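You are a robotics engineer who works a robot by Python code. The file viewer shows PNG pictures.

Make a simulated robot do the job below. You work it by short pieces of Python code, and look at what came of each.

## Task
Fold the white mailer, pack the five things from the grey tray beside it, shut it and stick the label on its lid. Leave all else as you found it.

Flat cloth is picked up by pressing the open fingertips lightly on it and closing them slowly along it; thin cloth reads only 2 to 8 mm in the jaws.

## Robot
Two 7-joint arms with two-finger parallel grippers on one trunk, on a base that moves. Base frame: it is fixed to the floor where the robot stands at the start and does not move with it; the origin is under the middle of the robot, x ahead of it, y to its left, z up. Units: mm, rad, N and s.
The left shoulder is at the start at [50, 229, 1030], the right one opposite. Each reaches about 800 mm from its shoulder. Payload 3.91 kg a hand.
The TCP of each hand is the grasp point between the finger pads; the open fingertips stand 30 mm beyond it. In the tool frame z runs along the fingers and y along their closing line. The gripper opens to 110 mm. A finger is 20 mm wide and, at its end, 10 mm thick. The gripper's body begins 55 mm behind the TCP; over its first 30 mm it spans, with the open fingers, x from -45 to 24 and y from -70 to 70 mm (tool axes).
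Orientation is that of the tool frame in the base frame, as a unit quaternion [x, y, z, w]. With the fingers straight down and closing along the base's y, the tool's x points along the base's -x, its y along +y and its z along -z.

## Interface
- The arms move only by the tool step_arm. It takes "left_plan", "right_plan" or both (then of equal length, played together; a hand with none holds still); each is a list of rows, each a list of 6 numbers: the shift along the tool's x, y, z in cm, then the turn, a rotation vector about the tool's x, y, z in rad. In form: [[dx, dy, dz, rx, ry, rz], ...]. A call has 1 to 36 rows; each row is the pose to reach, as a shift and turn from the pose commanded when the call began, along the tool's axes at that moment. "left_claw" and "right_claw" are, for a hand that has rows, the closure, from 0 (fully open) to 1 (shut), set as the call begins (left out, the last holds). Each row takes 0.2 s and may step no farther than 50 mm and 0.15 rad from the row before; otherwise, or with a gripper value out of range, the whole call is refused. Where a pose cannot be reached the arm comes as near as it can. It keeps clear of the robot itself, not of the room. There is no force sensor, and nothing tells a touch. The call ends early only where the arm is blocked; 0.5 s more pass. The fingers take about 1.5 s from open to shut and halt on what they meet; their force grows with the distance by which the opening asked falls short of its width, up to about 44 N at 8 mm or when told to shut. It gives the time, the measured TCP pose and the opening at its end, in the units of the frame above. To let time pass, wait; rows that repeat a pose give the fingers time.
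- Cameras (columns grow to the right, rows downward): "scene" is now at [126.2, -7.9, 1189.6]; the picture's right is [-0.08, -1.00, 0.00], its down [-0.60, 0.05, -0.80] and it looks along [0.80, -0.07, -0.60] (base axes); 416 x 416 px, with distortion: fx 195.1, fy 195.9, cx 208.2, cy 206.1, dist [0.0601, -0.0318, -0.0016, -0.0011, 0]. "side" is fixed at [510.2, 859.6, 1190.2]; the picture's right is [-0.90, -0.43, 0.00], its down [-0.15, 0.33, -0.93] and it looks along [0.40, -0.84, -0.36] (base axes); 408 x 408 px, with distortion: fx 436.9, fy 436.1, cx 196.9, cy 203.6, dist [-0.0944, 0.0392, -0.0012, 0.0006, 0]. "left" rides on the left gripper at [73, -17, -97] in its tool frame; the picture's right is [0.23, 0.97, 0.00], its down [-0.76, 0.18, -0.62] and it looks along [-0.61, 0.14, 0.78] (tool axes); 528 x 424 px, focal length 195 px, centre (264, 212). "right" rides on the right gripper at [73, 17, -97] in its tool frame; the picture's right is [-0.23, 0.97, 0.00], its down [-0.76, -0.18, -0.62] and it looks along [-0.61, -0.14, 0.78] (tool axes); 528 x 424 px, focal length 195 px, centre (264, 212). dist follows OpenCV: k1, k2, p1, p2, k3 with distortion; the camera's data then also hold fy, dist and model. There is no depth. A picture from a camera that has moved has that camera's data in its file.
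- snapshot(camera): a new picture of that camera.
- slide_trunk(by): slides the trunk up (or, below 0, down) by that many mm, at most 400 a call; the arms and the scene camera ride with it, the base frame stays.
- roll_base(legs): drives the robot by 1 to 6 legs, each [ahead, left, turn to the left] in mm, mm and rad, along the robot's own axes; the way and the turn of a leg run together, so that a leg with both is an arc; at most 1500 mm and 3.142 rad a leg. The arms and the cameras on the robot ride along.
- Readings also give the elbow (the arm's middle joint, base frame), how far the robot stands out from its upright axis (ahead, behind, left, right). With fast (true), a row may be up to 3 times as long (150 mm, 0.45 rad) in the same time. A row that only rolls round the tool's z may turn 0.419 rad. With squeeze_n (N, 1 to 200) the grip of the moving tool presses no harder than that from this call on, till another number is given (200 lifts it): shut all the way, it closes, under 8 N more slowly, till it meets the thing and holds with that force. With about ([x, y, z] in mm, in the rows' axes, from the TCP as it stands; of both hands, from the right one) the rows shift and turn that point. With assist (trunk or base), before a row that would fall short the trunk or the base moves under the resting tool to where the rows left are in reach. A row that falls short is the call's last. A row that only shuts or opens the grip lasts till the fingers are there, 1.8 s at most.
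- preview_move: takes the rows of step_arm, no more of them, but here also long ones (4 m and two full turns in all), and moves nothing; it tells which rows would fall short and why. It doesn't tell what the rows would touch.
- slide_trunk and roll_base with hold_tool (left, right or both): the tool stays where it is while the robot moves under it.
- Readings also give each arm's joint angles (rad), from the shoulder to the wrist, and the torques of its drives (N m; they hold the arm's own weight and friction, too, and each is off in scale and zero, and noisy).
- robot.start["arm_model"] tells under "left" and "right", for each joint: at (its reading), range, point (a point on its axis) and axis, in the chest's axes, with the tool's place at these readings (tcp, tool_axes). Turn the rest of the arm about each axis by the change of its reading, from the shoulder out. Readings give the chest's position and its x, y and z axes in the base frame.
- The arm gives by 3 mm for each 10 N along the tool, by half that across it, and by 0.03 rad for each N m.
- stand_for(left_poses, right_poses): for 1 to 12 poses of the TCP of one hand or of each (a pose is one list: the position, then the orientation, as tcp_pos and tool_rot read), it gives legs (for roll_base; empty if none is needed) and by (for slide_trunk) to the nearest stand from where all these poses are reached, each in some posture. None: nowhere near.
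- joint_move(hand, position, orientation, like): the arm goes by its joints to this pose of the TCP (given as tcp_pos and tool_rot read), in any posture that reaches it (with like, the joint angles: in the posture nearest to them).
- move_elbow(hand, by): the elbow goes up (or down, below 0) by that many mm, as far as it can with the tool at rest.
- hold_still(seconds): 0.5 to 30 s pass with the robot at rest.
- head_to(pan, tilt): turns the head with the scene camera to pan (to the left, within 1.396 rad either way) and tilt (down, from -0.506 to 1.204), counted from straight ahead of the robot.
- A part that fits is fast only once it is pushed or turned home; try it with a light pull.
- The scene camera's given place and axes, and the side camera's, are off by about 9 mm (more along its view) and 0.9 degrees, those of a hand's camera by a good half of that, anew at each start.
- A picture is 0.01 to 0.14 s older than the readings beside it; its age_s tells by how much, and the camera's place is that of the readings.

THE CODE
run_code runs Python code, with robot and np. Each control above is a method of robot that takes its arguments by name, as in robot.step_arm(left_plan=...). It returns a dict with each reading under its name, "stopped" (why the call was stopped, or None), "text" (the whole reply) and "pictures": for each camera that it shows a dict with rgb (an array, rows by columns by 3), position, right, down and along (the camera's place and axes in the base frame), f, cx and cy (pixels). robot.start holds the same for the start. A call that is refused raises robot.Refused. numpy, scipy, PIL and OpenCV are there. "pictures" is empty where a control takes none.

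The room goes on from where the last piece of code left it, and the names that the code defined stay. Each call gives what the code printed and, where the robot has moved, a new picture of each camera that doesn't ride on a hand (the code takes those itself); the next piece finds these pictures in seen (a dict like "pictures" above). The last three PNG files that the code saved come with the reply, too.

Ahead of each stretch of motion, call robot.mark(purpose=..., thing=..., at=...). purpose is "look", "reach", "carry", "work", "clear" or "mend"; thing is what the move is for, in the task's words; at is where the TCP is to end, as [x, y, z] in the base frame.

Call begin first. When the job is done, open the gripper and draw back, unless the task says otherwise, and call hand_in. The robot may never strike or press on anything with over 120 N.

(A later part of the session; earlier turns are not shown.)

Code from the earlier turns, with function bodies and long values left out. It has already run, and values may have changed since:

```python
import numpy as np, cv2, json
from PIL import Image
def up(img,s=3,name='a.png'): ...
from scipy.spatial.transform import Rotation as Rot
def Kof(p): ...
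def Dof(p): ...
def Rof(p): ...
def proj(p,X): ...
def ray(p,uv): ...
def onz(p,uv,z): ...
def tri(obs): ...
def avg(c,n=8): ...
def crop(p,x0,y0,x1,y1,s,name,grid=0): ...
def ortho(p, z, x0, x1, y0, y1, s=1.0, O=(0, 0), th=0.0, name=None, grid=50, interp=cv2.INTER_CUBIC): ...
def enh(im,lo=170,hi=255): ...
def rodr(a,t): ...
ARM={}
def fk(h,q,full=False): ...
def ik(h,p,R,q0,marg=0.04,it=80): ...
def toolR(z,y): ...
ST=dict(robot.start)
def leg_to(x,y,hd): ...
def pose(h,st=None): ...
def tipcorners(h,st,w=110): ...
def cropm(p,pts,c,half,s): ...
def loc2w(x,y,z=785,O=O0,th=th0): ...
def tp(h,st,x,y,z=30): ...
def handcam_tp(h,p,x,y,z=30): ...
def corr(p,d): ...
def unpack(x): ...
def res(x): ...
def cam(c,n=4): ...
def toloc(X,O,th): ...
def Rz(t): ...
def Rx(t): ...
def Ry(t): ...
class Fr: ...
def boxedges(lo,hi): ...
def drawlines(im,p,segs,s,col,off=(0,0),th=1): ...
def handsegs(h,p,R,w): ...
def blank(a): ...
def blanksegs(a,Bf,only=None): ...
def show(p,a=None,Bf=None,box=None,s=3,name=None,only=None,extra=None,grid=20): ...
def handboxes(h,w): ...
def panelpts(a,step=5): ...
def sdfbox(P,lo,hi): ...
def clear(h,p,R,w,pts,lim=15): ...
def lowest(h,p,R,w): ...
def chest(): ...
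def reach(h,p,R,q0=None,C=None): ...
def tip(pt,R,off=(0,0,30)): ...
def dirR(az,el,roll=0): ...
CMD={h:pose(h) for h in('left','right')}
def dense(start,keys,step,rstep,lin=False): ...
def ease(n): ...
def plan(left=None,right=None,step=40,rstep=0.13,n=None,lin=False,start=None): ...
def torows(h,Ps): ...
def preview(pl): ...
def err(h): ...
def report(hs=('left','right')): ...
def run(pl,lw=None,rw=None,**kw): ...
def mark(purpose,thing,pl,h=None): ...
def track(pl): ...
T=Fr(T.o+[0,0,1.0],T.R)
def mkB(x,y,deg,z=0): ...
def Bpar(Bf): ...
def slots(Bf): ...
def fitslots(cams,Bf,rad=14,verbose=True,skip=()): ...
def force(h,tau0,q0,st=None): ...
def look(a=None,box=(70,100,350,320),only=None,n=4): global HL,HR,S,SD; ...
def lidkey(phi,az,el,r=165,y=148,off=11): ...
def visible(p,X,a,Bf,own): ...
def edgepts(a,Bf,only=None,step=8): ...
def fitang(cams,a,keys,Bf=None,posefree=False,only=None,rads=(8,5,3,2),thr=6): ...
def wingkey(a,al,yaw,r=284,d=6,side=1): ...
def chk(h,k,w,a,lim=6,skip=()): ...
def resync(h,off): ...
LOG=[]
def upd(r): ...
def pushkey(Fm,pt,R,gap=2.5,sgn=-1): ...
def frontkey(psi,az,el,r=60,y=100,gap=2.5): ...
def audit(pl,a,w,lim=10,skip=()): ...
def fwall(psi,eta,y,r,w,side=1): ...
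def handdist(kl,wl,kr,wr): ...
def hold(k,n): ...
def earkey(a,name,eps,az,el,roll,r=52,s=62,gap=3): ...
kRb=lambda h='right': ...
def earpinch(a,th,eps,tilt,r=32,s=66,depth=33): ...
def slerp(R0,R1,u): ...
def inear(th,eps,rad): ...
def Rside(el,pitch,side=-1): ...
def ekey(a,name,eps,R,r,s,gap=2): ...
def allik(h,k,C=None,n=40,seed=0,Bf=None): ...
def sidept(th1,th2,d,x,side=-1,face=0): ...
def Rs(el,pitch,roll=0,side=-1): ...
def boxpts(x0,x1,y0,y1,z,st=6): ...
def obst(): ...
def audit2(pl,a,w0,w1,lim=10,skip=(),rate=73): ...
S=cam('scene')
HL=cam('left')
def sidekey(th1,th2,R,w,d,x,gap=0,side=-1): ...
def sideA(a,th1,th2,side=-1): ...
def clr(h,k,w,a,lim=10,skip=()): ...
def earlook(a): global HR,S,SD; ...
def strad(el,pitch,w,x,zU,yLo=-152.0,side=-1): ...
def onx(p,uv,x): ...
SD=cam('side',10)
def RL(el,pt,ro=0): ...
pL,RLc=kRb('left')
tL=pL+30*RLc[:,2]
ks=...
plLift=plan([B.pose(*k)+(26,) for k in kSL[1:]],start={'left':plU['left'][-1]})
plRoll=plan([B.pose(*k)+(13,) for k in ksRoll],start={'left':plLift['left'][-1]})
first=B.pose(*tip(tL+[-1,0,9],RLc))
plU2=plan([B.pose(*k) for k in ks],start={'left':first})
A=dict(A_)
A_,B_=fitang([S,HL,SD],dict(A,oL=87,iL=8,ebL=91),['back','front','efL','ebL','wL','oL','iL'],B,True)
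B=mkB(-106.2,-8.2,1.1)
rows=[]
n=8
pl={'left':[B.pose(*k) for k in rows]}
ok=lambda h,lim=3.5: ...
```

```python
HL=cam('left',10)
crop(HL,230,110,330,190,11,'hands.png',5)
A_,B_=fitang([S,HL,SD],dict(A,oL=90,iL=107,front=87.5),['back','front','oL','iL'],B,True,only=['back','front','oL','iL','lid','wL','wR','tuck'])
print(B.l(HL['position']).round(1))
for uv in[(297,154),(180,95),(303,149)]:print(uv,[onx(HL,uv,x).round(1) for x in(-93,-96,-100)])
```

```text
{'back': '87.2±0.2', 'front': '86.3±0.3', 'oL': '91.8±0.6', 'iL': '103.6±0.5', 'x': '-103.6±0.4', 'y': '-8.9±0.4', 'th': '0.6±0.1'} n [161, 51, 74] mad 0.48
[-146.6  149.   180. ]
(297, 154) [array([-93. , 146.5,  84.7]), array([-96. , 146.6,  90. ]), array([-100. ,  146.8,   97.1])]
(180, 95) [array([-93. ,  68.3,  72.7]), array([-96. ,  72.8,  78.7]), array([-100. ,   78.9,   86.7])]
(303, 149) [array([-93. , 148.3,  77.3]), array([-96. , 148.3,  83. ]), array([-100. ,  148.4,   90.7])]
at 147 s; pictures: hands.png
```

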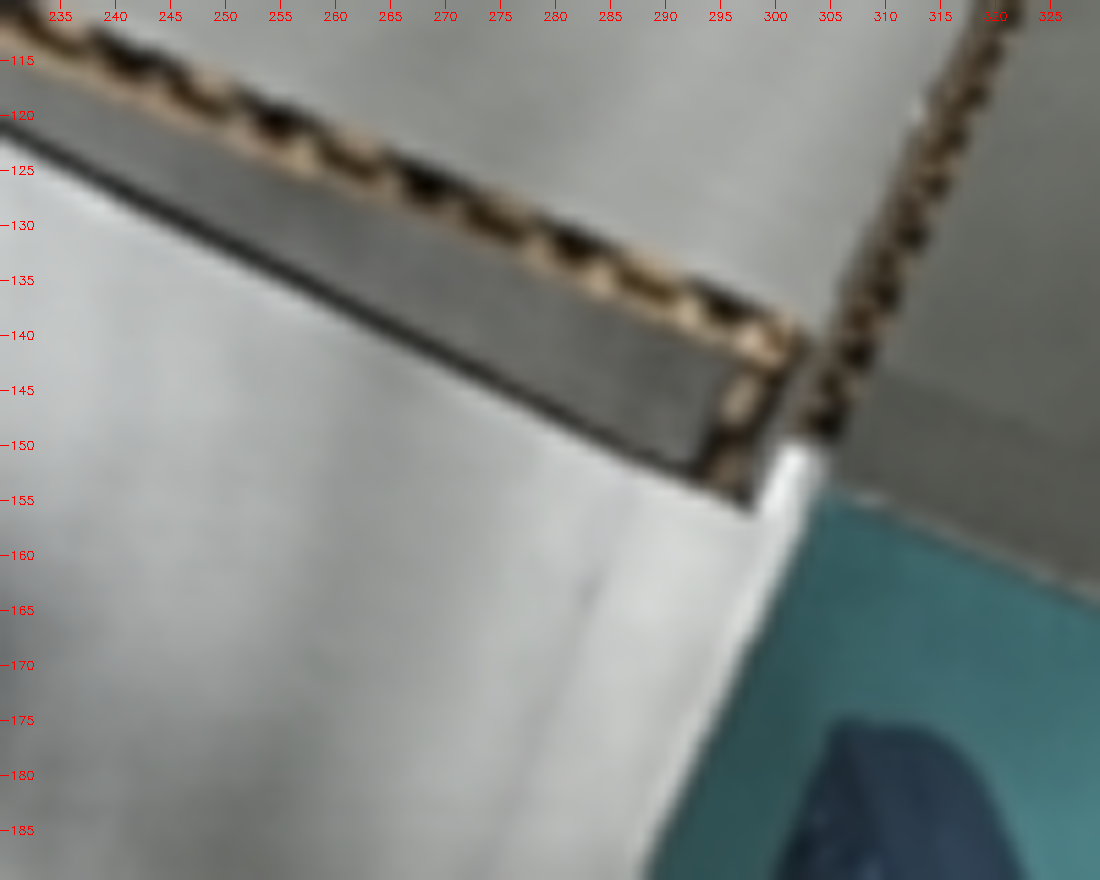

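```python
pl0={'right':hold(CMD['right'],1)}
mark('work','left side wall of the mailer',{'left':[CMD['left']]},'left')
run(pl0,rw=0,squeeze_n=3);report(['left'])
rows=[];n=8
for i in range(n):
    u=(i+1)/n;w=max(34,60-16*(0.2*(i+1)+0.15));s_=u*u*(3-2*u)*0.5+0.5*u
    rows.append(strad(74+16*min(1,u*1.25),11-2*u,w,-54,71-56*s_,-157.5+5*min(1,u*2.5),1))
pl={'left':[B.pose(*k) for k in rows]}
mark('work','left side wall of the mailer',pl,'left')
run({'left':pl['left'][:2]},lw=52,squeeze_n=10)
S=cam('scene');HL=cam('left');SD=cam('side')
A_,B_=fitang([S,HL,SD],dict(A,oL=90,iL=120,front=88.5),['back','front','oL','iL'],B,True,only=['back','front','oL','iL','lid','wL','wR','tuck'])
crop(HL,130,60,370,260,4,'hands.png',10);
```

```text
right tip(B) [ -42.5 -145.     5. ] err [3.2 0.3 3.5] [-0.003  0.001 -0.003] w 9.8 q [ 0.72  0.7  -1.05  2.1  -2.35  1.7  -2.02] elb [-223. -407.  169.]
left tip(B) [-55.6 128.   66.1] err [-2.1 -1.4  2.6] [-0.007  0.001 -0.001] w 59.8 q [ 0.59  0.73 -0.74  2.25  1.   -1.65  1.14] elb [-234.  431.  156.]
left tip(B) [-54.6 128.8  57.9] err [-0.7 -0.3  3.1] [-0.003 -0.006 -0.003] w 54.0 q [ 0.64  0.68 -0.82  2.23  0.93 -1.74  1.16] elb [-218.  420.  155.]
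{'back': '86.8±0.2', 'front': '89.2±0.4', 'oL': '91.3±0.7', 'iL': '118.4±0.6', 'x': '-104.7±0.6', 'y': '-9.4±0.7', 'th': '0.7±0.1'} n [129, 36, 75] mad 0.55
at 148 s; pictures: scene, side, hands.png
```

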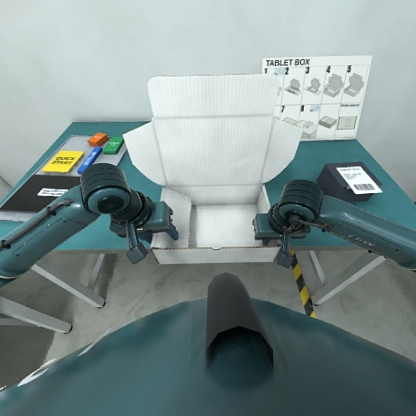

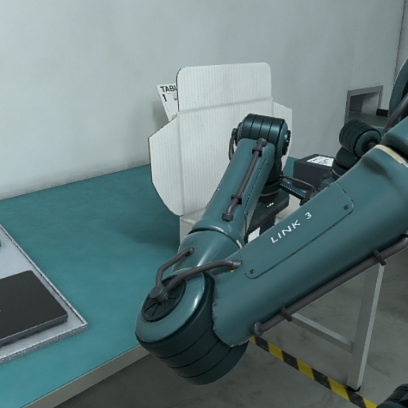

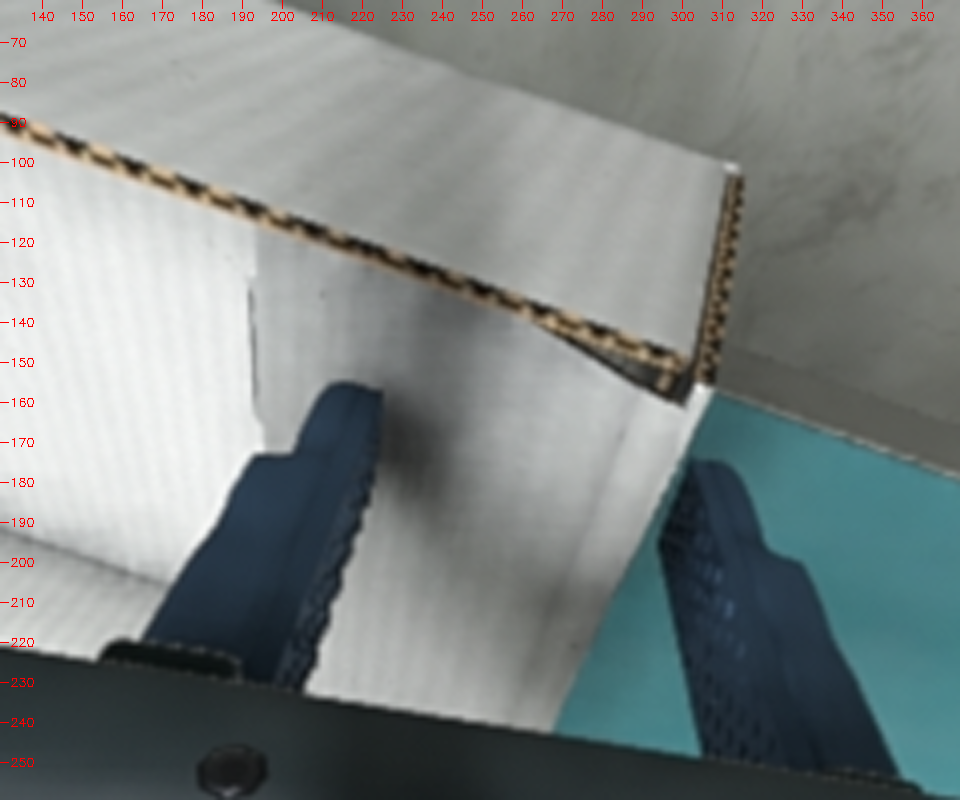

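```python
mark('work','left side wall of the mailer',pl,'left')
run({'left':pl['left'][2:4]},lw=45,squeeze_n=10)
if err('left')[0][2]<2.8 and ST['left_width']<48:
    run({'left':pl['left'][4:]},lw=34,squeeze_n=10)
report(['right'])
S=cam('scene');HL=cam('left');SD=cam('side')
crop(HL,130,60,370,260,4,'hands.png',10);show(S,dict(A,oL=90,iL=160,front=89),B,(70,100,350,320),4,'a.png');
```

```text
left tip(B) [-53.9 128.   42.6] err [ 0.  -2.1  1.9] [-0.004 -0.004 -0.002] w 46.6 q [ 0.67  0.64 -0.89  2.19  0.87 -1.8   1.18] elb [-207.  408.  152.]
left tip(B) [-54.7 135.8  15.1] err [-0.8  0.5  0.1] [-0.006 -0.001  0.001] w 34.8 q [ 0.71  0.63 -1.02  2.13  0.82 -1.81  1.2 ] elb [-199.  403.  157.]
right tip(B) [ -42.5 -145.     4.6] err [3.2 0.3 3.2] [-0.002  0.004 -0.   ] w 9.7 q [ 0.72  0.7  -1.05  2.1  -2.35  1.7  -2.02] elb [-226. -405.  168.]
at 150 s; pictures: scene, side, hands.png, a.png
```

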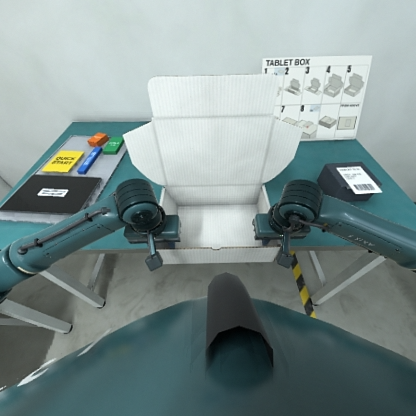

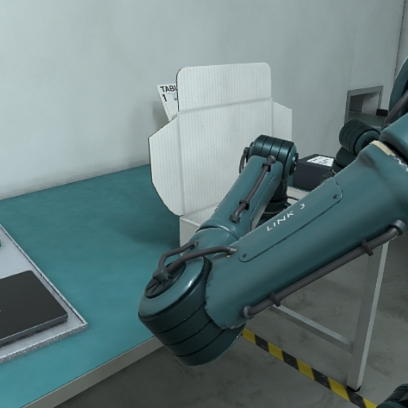

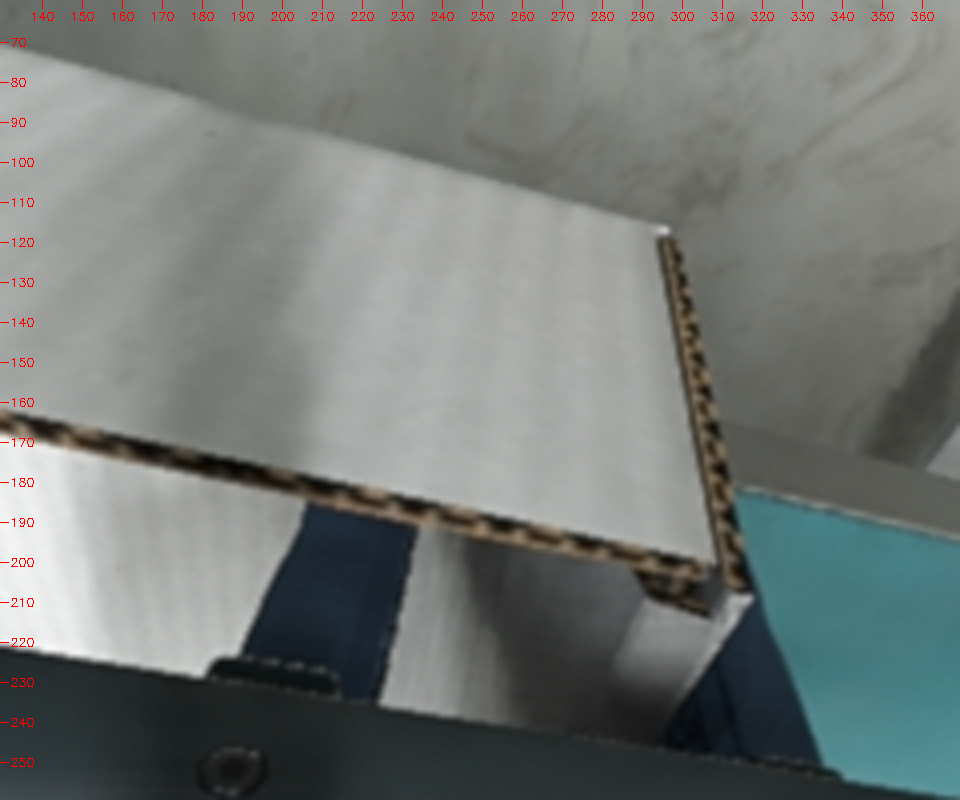

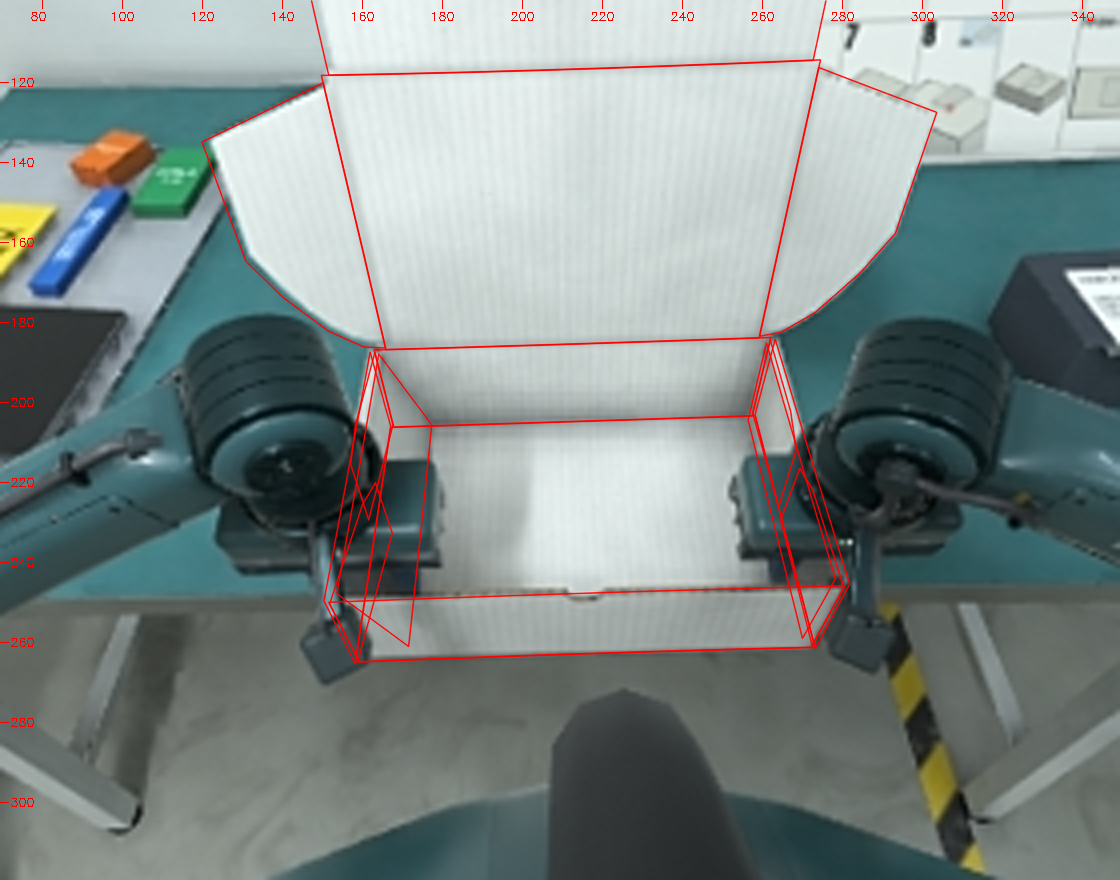

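```python
B=mkB(-104.8,-8.8,0.8)
R9L=RL(90,9);R12L=RL(90,12)
pl={'left':[B.pose(*tip((-54,y,z),R9L)) for y,z in[(141,16),(145,18),(145,18.5)]]}
mark('work','left side wall of the mailer',pl,'left')
run(pl,lw=0,squeeze_n=26)
if ST['left_width']>11:
    run({'left':[B.pose(*tip((-54,145,19.5),R9L))]},lw=0,squeeze_n=200)
HL=cam('left');crop(HL,200,120,360,260,6,'a.png',10)
if ST['left_width']<11:
    pl={'left':[B.pose(*tip((-52,145,z),slerp(R9L,R12L,u))) for z,u in[(12,0.5),(6,1),(1.5,1)]]}
    mark('work','left side wall of the mailer',pl,'left')
    run(pl,lw=0,squeeze_n=8)
report(['right'])
HL=cam('left',8);crop(HL,250,160,340,250,11,'hands.png',5);
```

```text
left tip(B) [-56.7 143.   18.5] err [-2.6 -1.6  0.1] [-0.015  0.006  0.   ] w 19.3 q [ 0.72  0.66 -1.02  2.13  0.85 -1.79  1.18] elb [-206.  415.  161.]
left tip(B) [-55.2 147.6  17.8] err [-1.1  2.6 -1.6] [ 0.001  0.007 -0.001] w 8.9 q [ 0.73  0.66 -1.02  2.13  0.85 -1.8   1.18] elb [-206.  414.  163.]
left tip(B) [-52.9 147.1   6.1] err [-0.9  2.   4.7] [ 0.004  0.002 -0.005] w 9.8 q [ 0.7   0.67 -1.05  2.14  0.76 -1.74  1.18] elb [-211.  415.  159.]
right tip(B) [ -44.4 -144.1    4.8] err [1.8 0.8 3.3] [ 0.001 -0.    -0.002] w 9.8 q [ 0.72  0.7  -1.06  2.1  -2.35  1.69 -2.02] elb [-225. -407.  165.]
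at 153 s; pictures: scene, side, a.png, hands.png
```

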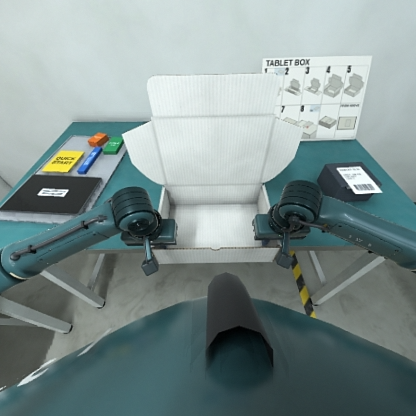

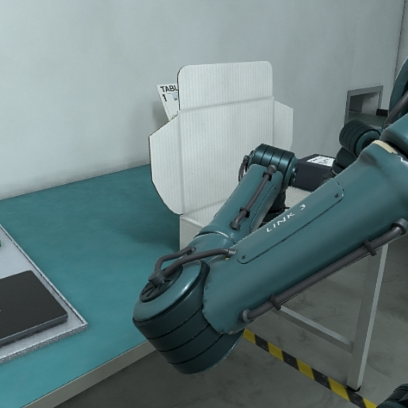

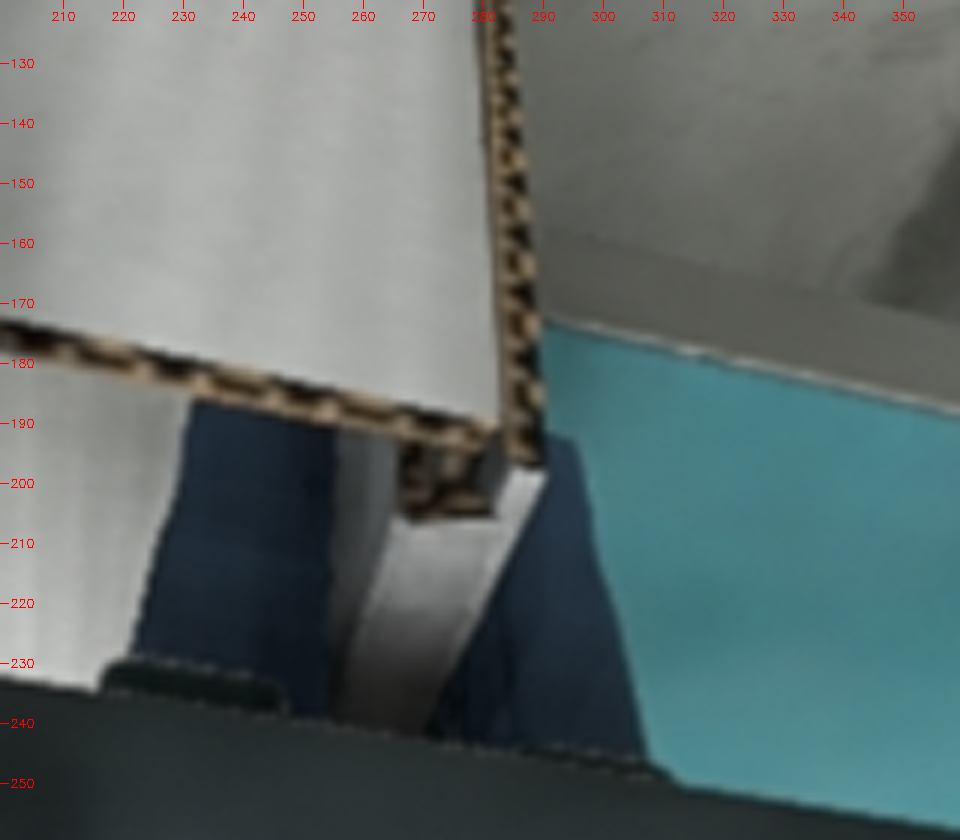

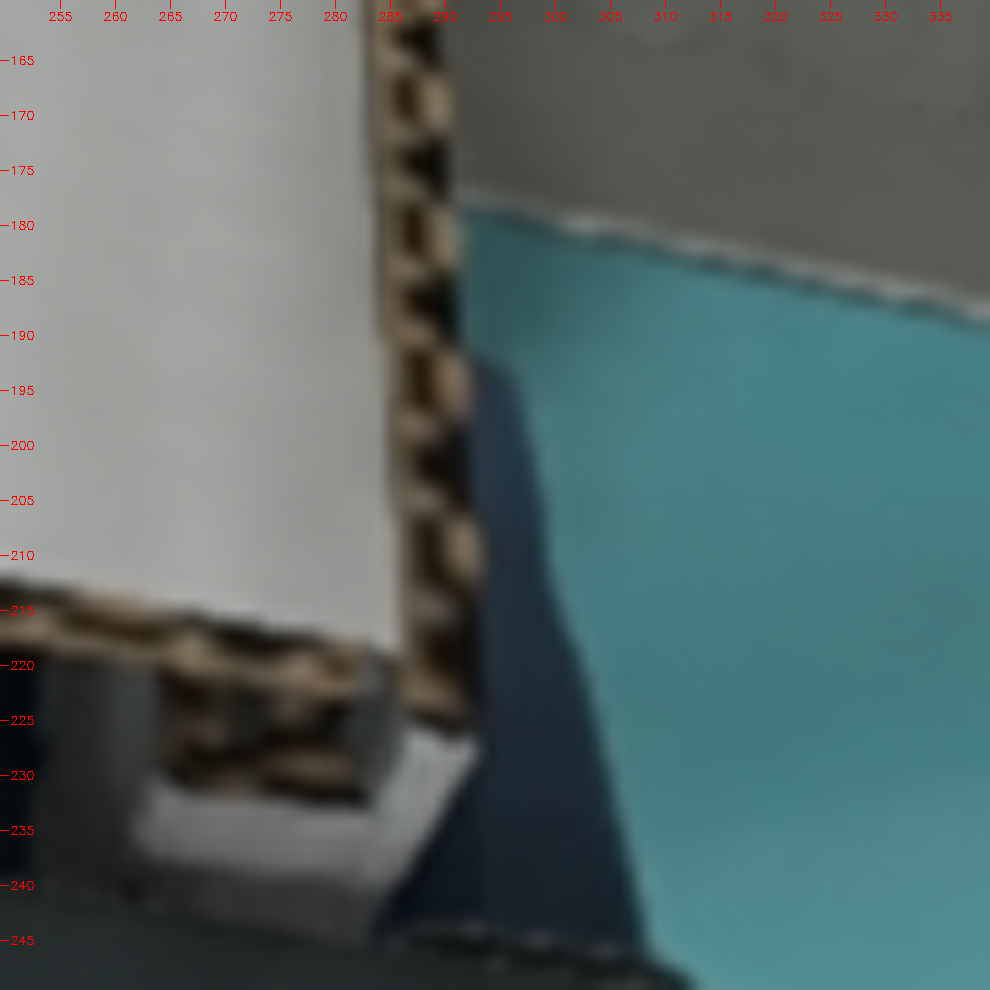

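```python
S=cam('scene',10);SD=cam('side',10)
th=np.arctan2(T.R[1,0],T.R[0,0]);TO=T.w([0,0,0])
ortho(S,TO[2]+15,-120,480,330,730,2.0,TO[:2],th,'a.png')
crop(S,0,120,140,230,8,'hands.png',10)
print(type(LOG[0]));
for l in LOG:
    if isinstance(l,dict) and 'robot x, y, heading' in l:
        v=l['robot x, y, heading'];t=T.l([v[0],v[1],0])[:2].round()
        if 'last_' not in dir() or np.abs(t-last_).max()>8: print(l['time'],t,l['stands out'],l['chest position'][2]);last_=t
m=ARM['left'];print(np.round(m['pt']),np.round(m['tcp']))
print(np.linalg.norm(m['pt'][3]-m['pt'][1]),np.linalg.norm(m['pt'][5]-m['pt'][3]),np.linalg.norm(m['tcp']-m['pt'][5]))
print(robot.start['stands out'])
```

```text
<class 'dict'>
42.2 [-454.   -4.] [598.0, 295.0, 457.0, 373.0] 1131.3
58.5 [-543.   -2.] [648.0, 295.0, 502.0, 368.0] 1129.4
[[ 50. 165.   0.]
 [ 50. 229.   0.]
 [109. 301.   8.]
 [259. 456.  34.]
 [325. 398.  78.]
 [434. 249. 165.]
 [434. 249. 110.]] [434. 249. -25.]
310.63608933927816 300.68636483884666 190.0
[481.0, 295.0, 526.0, 453.0]
at 153 s; pictures: a.png, hands.png
```

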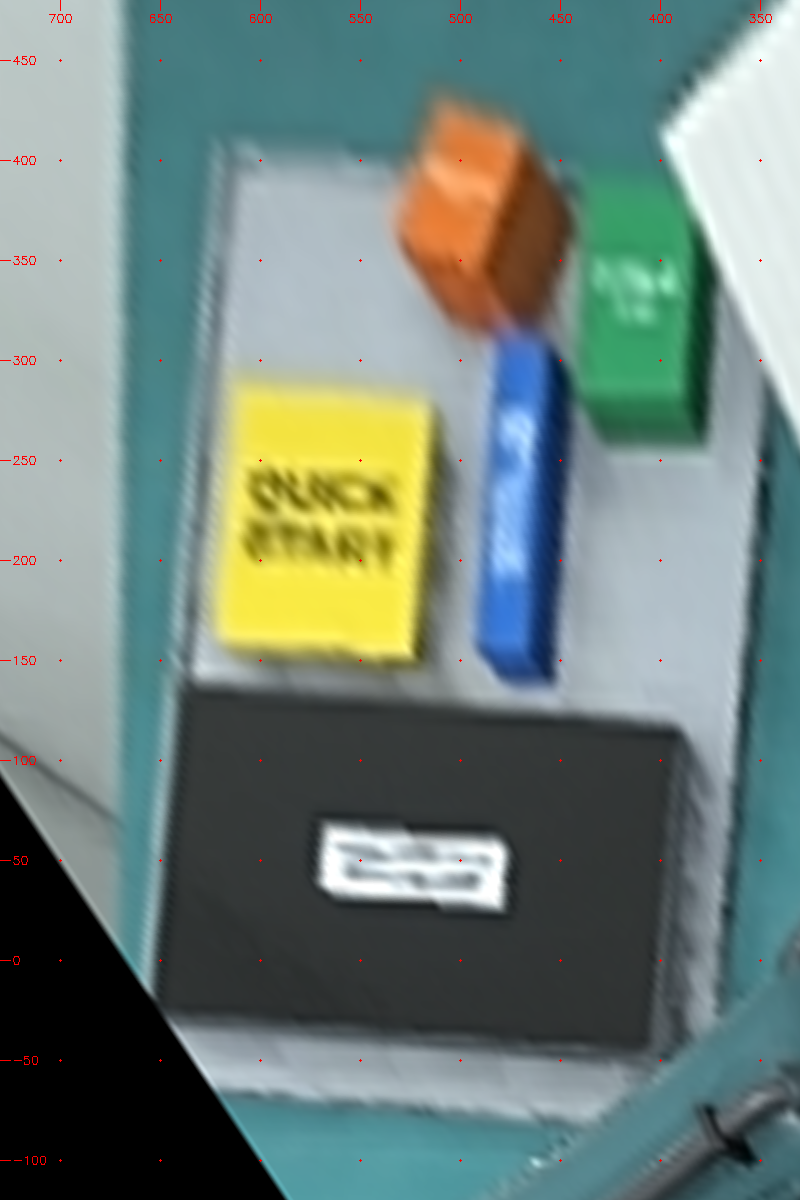

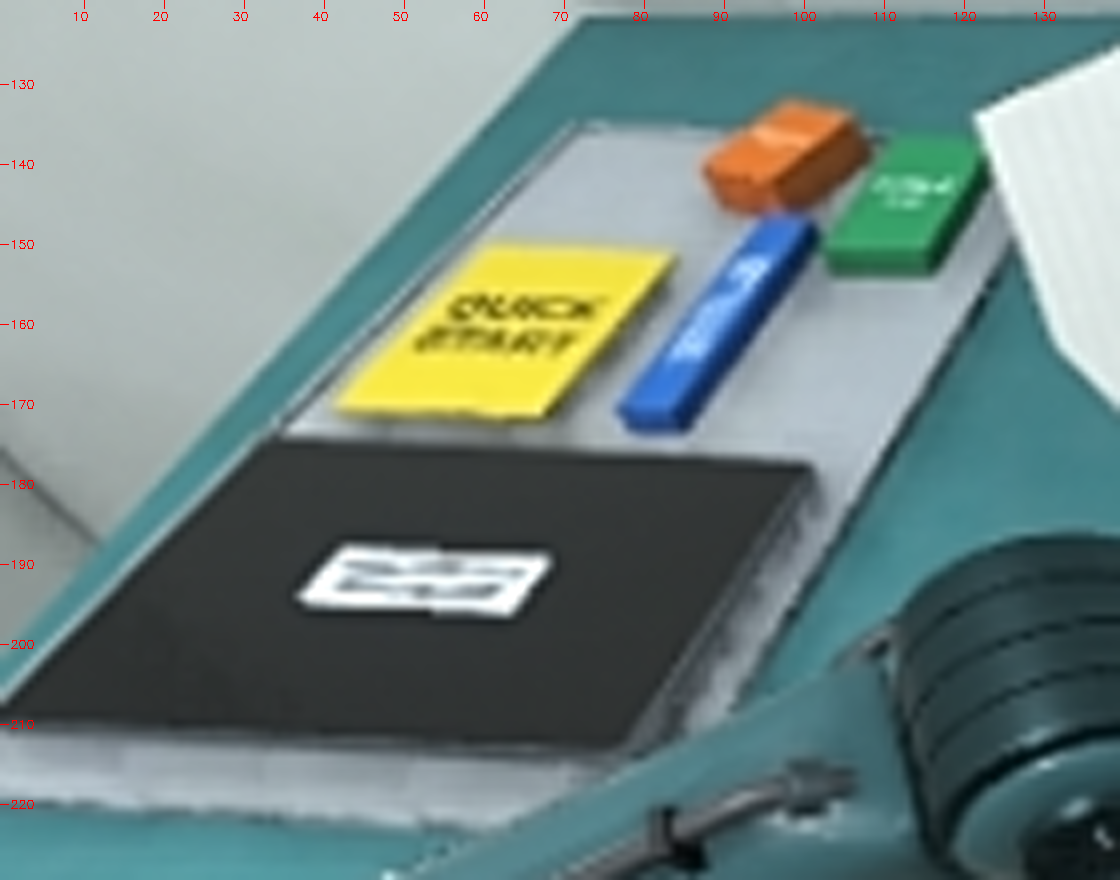

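```python
def handray(h,l,uv):
    p=np.array(l[h+'_tcp_pos']);R=Rot.from_quat(l[h+'_tool_rot']).as_matrix();s=-1 if h=='left' else 1
    o=p+R@[73,17*s,-97];r_=R@[-0.23*s,0.97,0];d_=R@[-0.76,-0.18*s,-0.62];a_=R@[-0.61,-0.14*s,0.78]
    d=a_+r_*(uv[0]-264)/195+d_*(uv[1]-212)/195;return T.l(o),T.R.T@d/np.linalg.norm(d)
lr=[l for l in LOG if abs(l['time']-123)<0.8][-1];ll=[l for l in LOG if abs(l['time']-142)<0.8][-1]
for name,ul,ur in[('knee',(443,178),(88,172)),('ankle',(495,305),(28,298))]:
    for h,l,uv in(('left',ll,ul),('right',lr,ur)):
        o,d=handray(h,l,uv)
        print(name,h,[(o+d*(y-o[1])/d[1]).round() for y in((90,0) if h=='left' else(-100,0))])
print(T.l([*ST['robot x, y, heading'][:2],0]).round())
```

```text
knee left [array([-348.,   90., -183.]), array([-367.,    0., -252.])]
knee right [array([-347., -100., -187.]), array([-371.,    0., -262.])]
ankle left [array([-448.,   90., -506.]), array([-500.,    0., -684.])]
ankle right [array([-462., -100., -524.]), array([-528.,    0., -718.])]
[-543.   -2. -783.]
at 153 s; pictures: none, as the robot has not moved
```

```python
S=cam('scene');HL=cam('left');HR=cam('right');SD=cam('side')
A.update(oL=90,iL=180,oR=90,iR=180,efL=90,efR=90,ebL=90,ebR=90,front=89,back=87.5)
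A_,B_=fitang([S,SD],A,['back','front'],B,True,only=['back','front','lid','wL','wR','tuck','oL','oR'])
A=dict(A_);B=B_
G={h:(B.l(pose(h)[0]),B.R.T@pose(h)[1]) for h in('left','right')}
for h in G:print(h,(G[h][0]+30*G[h][1][:,2]).round(1),G[h][1][:,1].round(3))
x0,y0,t0=Bpar(B);tgt=np.array([20,150,0.0])
def carry(h,u,dz):
    b=mkB(*(np.array([x0,y0,t0])*(1-u)+tgt*u));p,R=b.pose(*G[h]);return p+[0,0,dz],R
us=[0,0.02,0.1,0.23,0.4,0.58,0.75,0.88,0.97,1,1];zs=[2,7,10,10,10,10,10,9,6,2,-1.5]
pl={h:[carry(h,u,z) for u,z in zip(us,zs)] for h in G}
preview(pl);track(pl)
for h in pl:
    q=np.array(ST[h+'_joint angles'])
    for p,R in pl[h]: q,e=reach(h,p,R,q)
    print(h,T.l(p+30*R[:,2]).round(),'elbow',T.l(chest().w(fk(h,q,True)[2][3])).round())
```

```text
{'back': '88.2±0.4', 'front': '86.1±1.2', 'x': '-101.4±1.6', 'y': '-8.2±0.5', 'th': '0.5±0.1'} n [117, 94] mad 0.26
left [-57.  146.3   6.1] [0.001 1.    0.004]
right [ -47.2 -144.8    4.8] [-0.007  1.     0.001]
preview 11 rows: every row is in reach
left own ik end [ 0.78  0.88 -0.89  1.68  0.99 -1.47  0.62] bad []
right own ik end [ 0.98  0.11 -1.14  1.36 -2.41  1.63 -2.11] bad []
left [-37. 296.   5.] elbow [-336.  456.  209.]
right [-27.   5.   3.] elbow [-233. -247.  181.]
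at 153 s; pictures: scene, side
```

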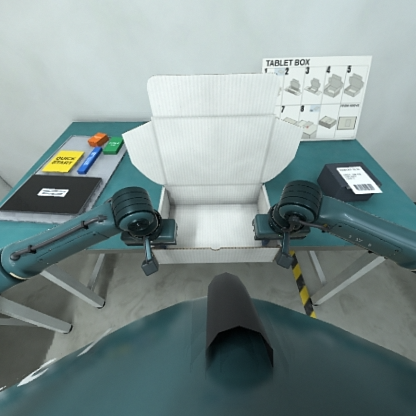

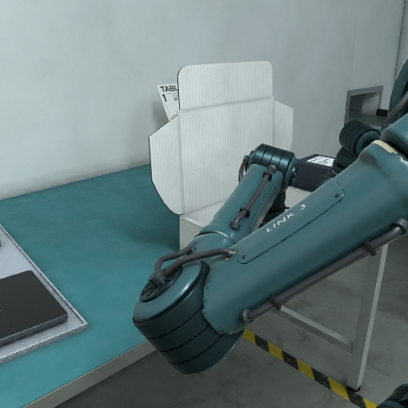

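```python
mark('carry','mailer',pl,'left')
run(pl,lw=0,rw=0,squeeze_n=20)
B=mkB(*tgt)
look(A,box=(60,80,330,300))
A_,B_=fitang([S,SD],A,['back','front'],B,True,only=['back','front','lid','wL','wR','tuck','oL','oR'])
```

```text
left tip(B) [ 67.6 302.9   7.4] err [ 0.6 -1.   2.8] [0.001 0.008 0.005] w 9.2 q [ 0.78  0.88 -0.87  1.68  0.98 -1.49  0.62] elb [-232.  465.  206.]
right tip(B) [75.5 12.9  4.3] err [1.5 0.3 1.1] [-0.001  0.01  -0.003] w 9.3 q [ 1.    0.1  -1.16  1.34 -2.39  1.62 -2.1 ] elb [-129. -238.  185.]
{'back': '89.3±0.4', 'front': '85.9±1.1', 'x': '22.0±1.1', 'y': '151.7±0.5', 'th': '0.0±0.3'} n [117, 95] mad 0.36
at 156 s; pictures: scene, side, a.png, hands.png, side.png
```

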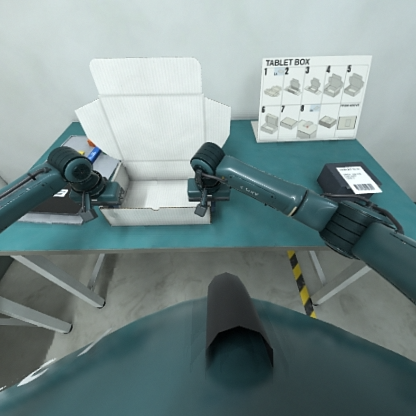

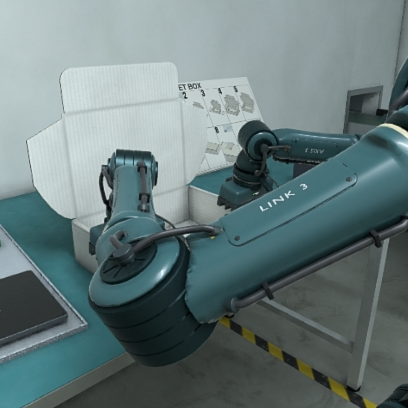

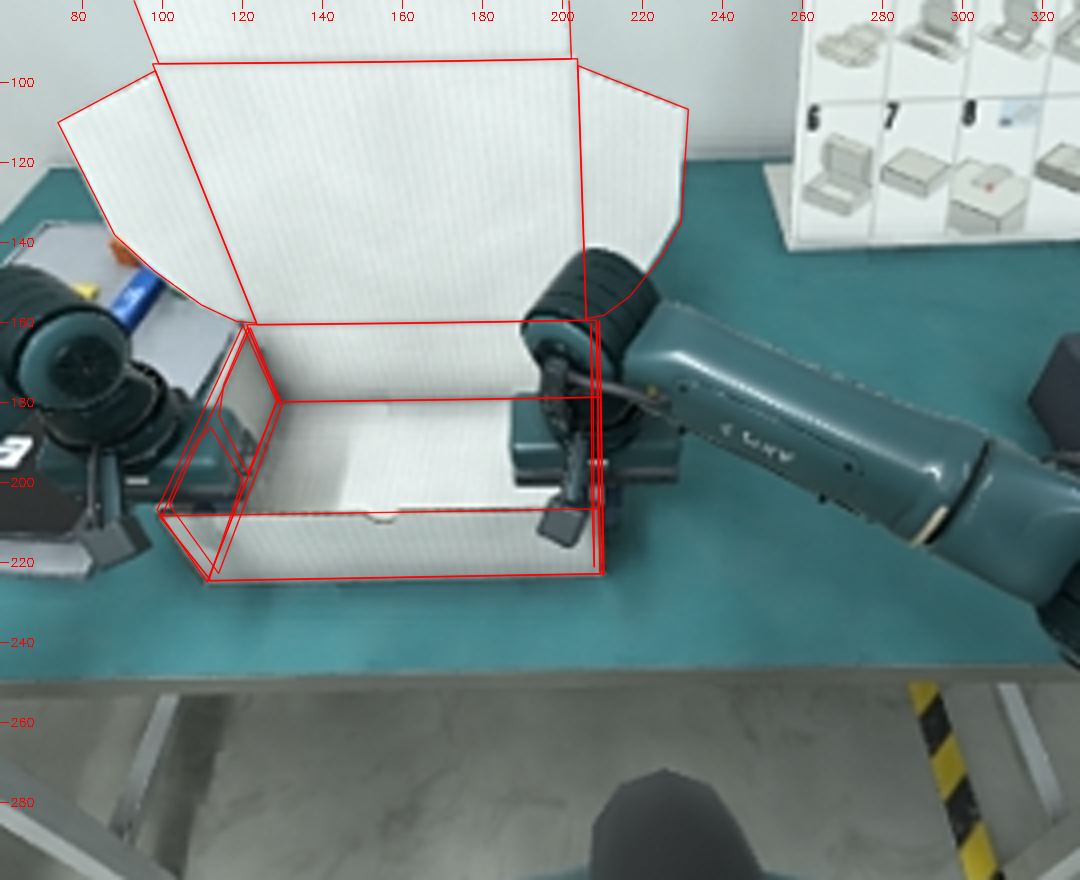

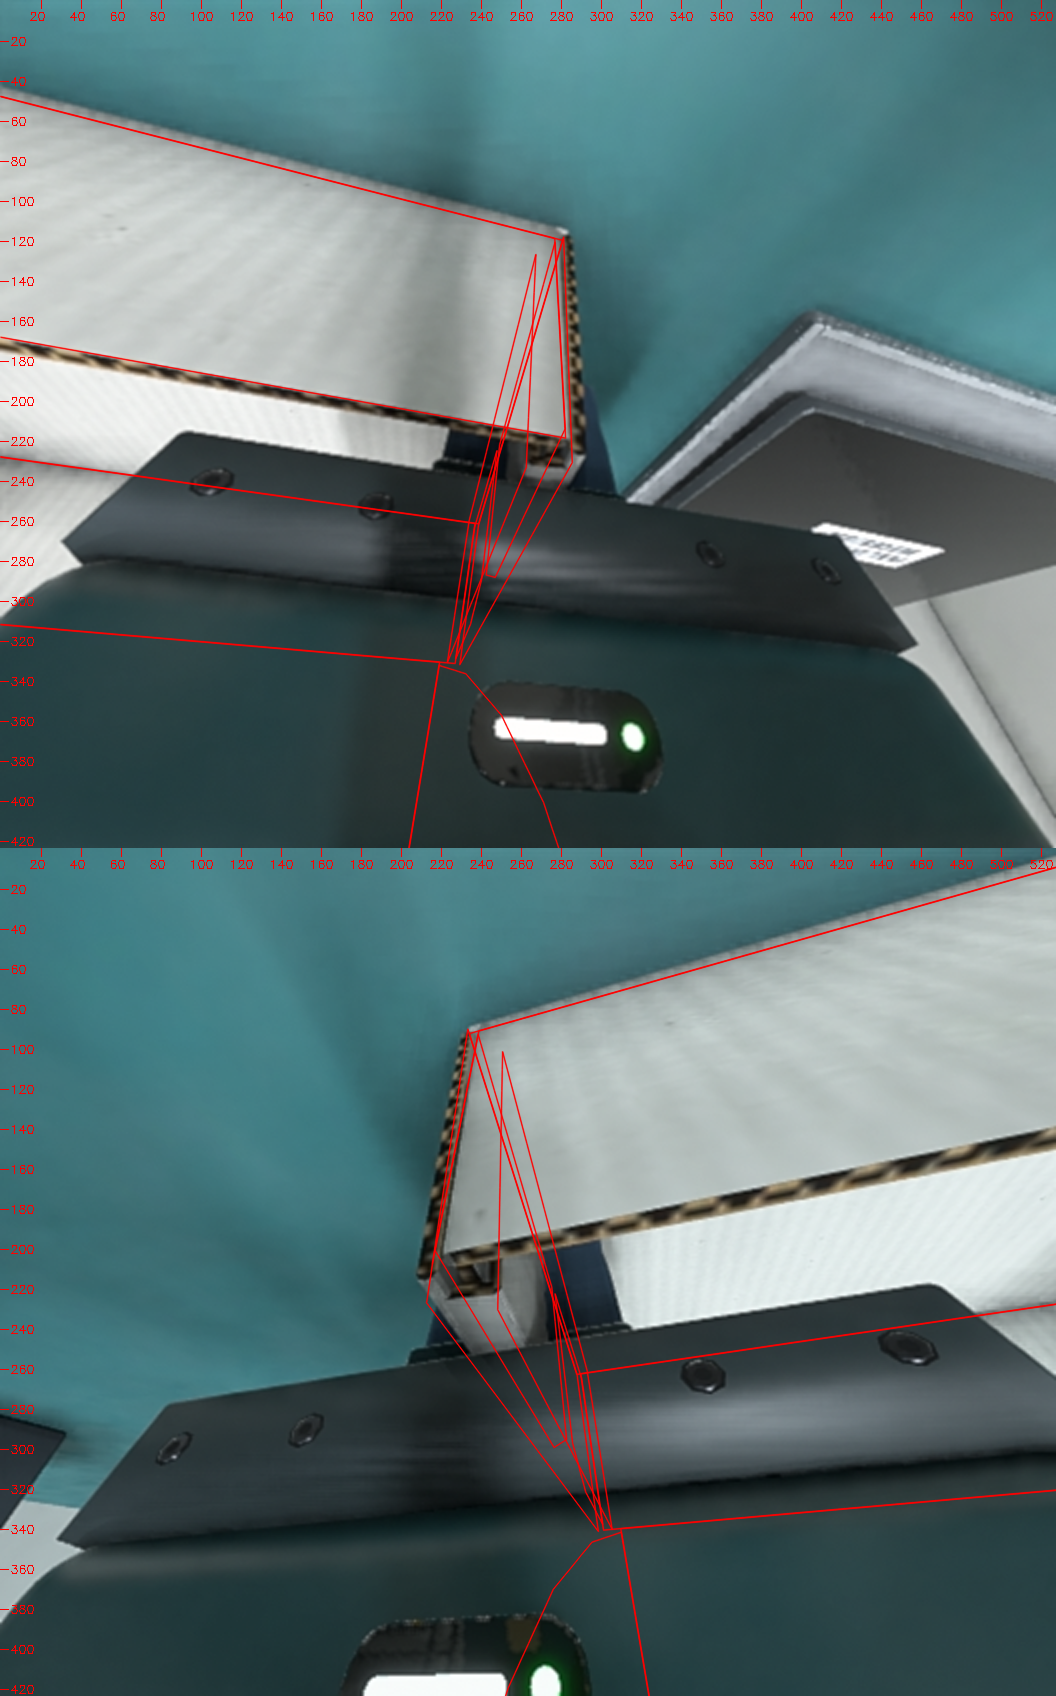

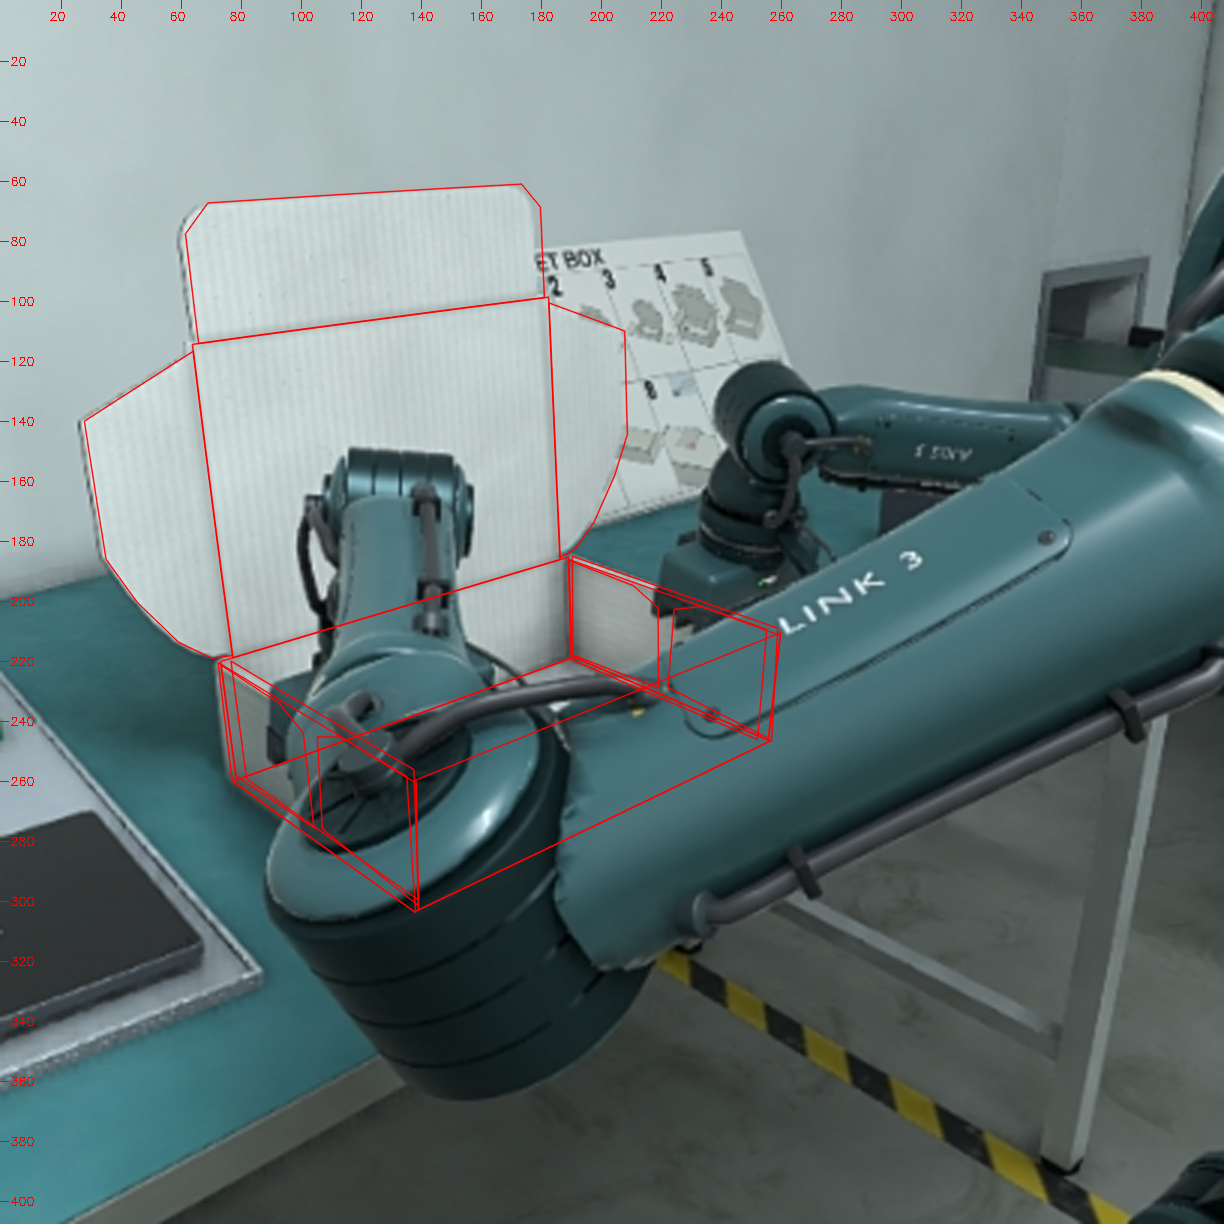

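```python
B=mkB(20,151,0)
def relk(h,dz,pt,y=None):
    p,R=kRb(h);t=p+30*R[:,2];return B.pose(*tip((t[0]-dz*0.1,y or t[1],t[2]+dz),Rs(90,pt)))
pl={h:[relk(h,dz,pt) for dz,pt in[(3,12),(14,11),(36,8)]] for h in('left','right')}
mark('clear','mailer',pl,'left')
run(pl,lw=28,rw=28,squeeze_n=200)
look(A,box=(60,80,330,300))
Image.fromarray(np.vstack([crop(HL,130,60,400,260,4,None,10),crop(HR,130,60,400,260,4,None,10)])).save('hands.png')
S0_=seen['scene'];print('legs',[T.l(onz(S,np.array([uv]),0)[0]).round() for uv in[(101,303),(313,304)]])
```

```text
left tip(B) [-60.9 143.6  40. ] err [-0.4 -1.6 -0.6] [ 0.    -0.001  0.001] w 28.3 q [ 0.85  0.87 -0.85  1.69  1.06 -1.62  0.61] elb [-344.  301.  221.]
right tip(B) [ -48.4 -145.5   37.5] err [ 2.4  0.3 -1.8] [0.001 0.001 0.006] w 28.5 q [ 1.04  0.08 -1.09  1.34 -2.32  1.73 -2.13] elb [-243. -392.  196.]
legs [array([ -86.,  660., -783.]), array([-106., -588., -783.])]
at 157 s; pictures: scene, side, a.png, side.png, hands.png
```

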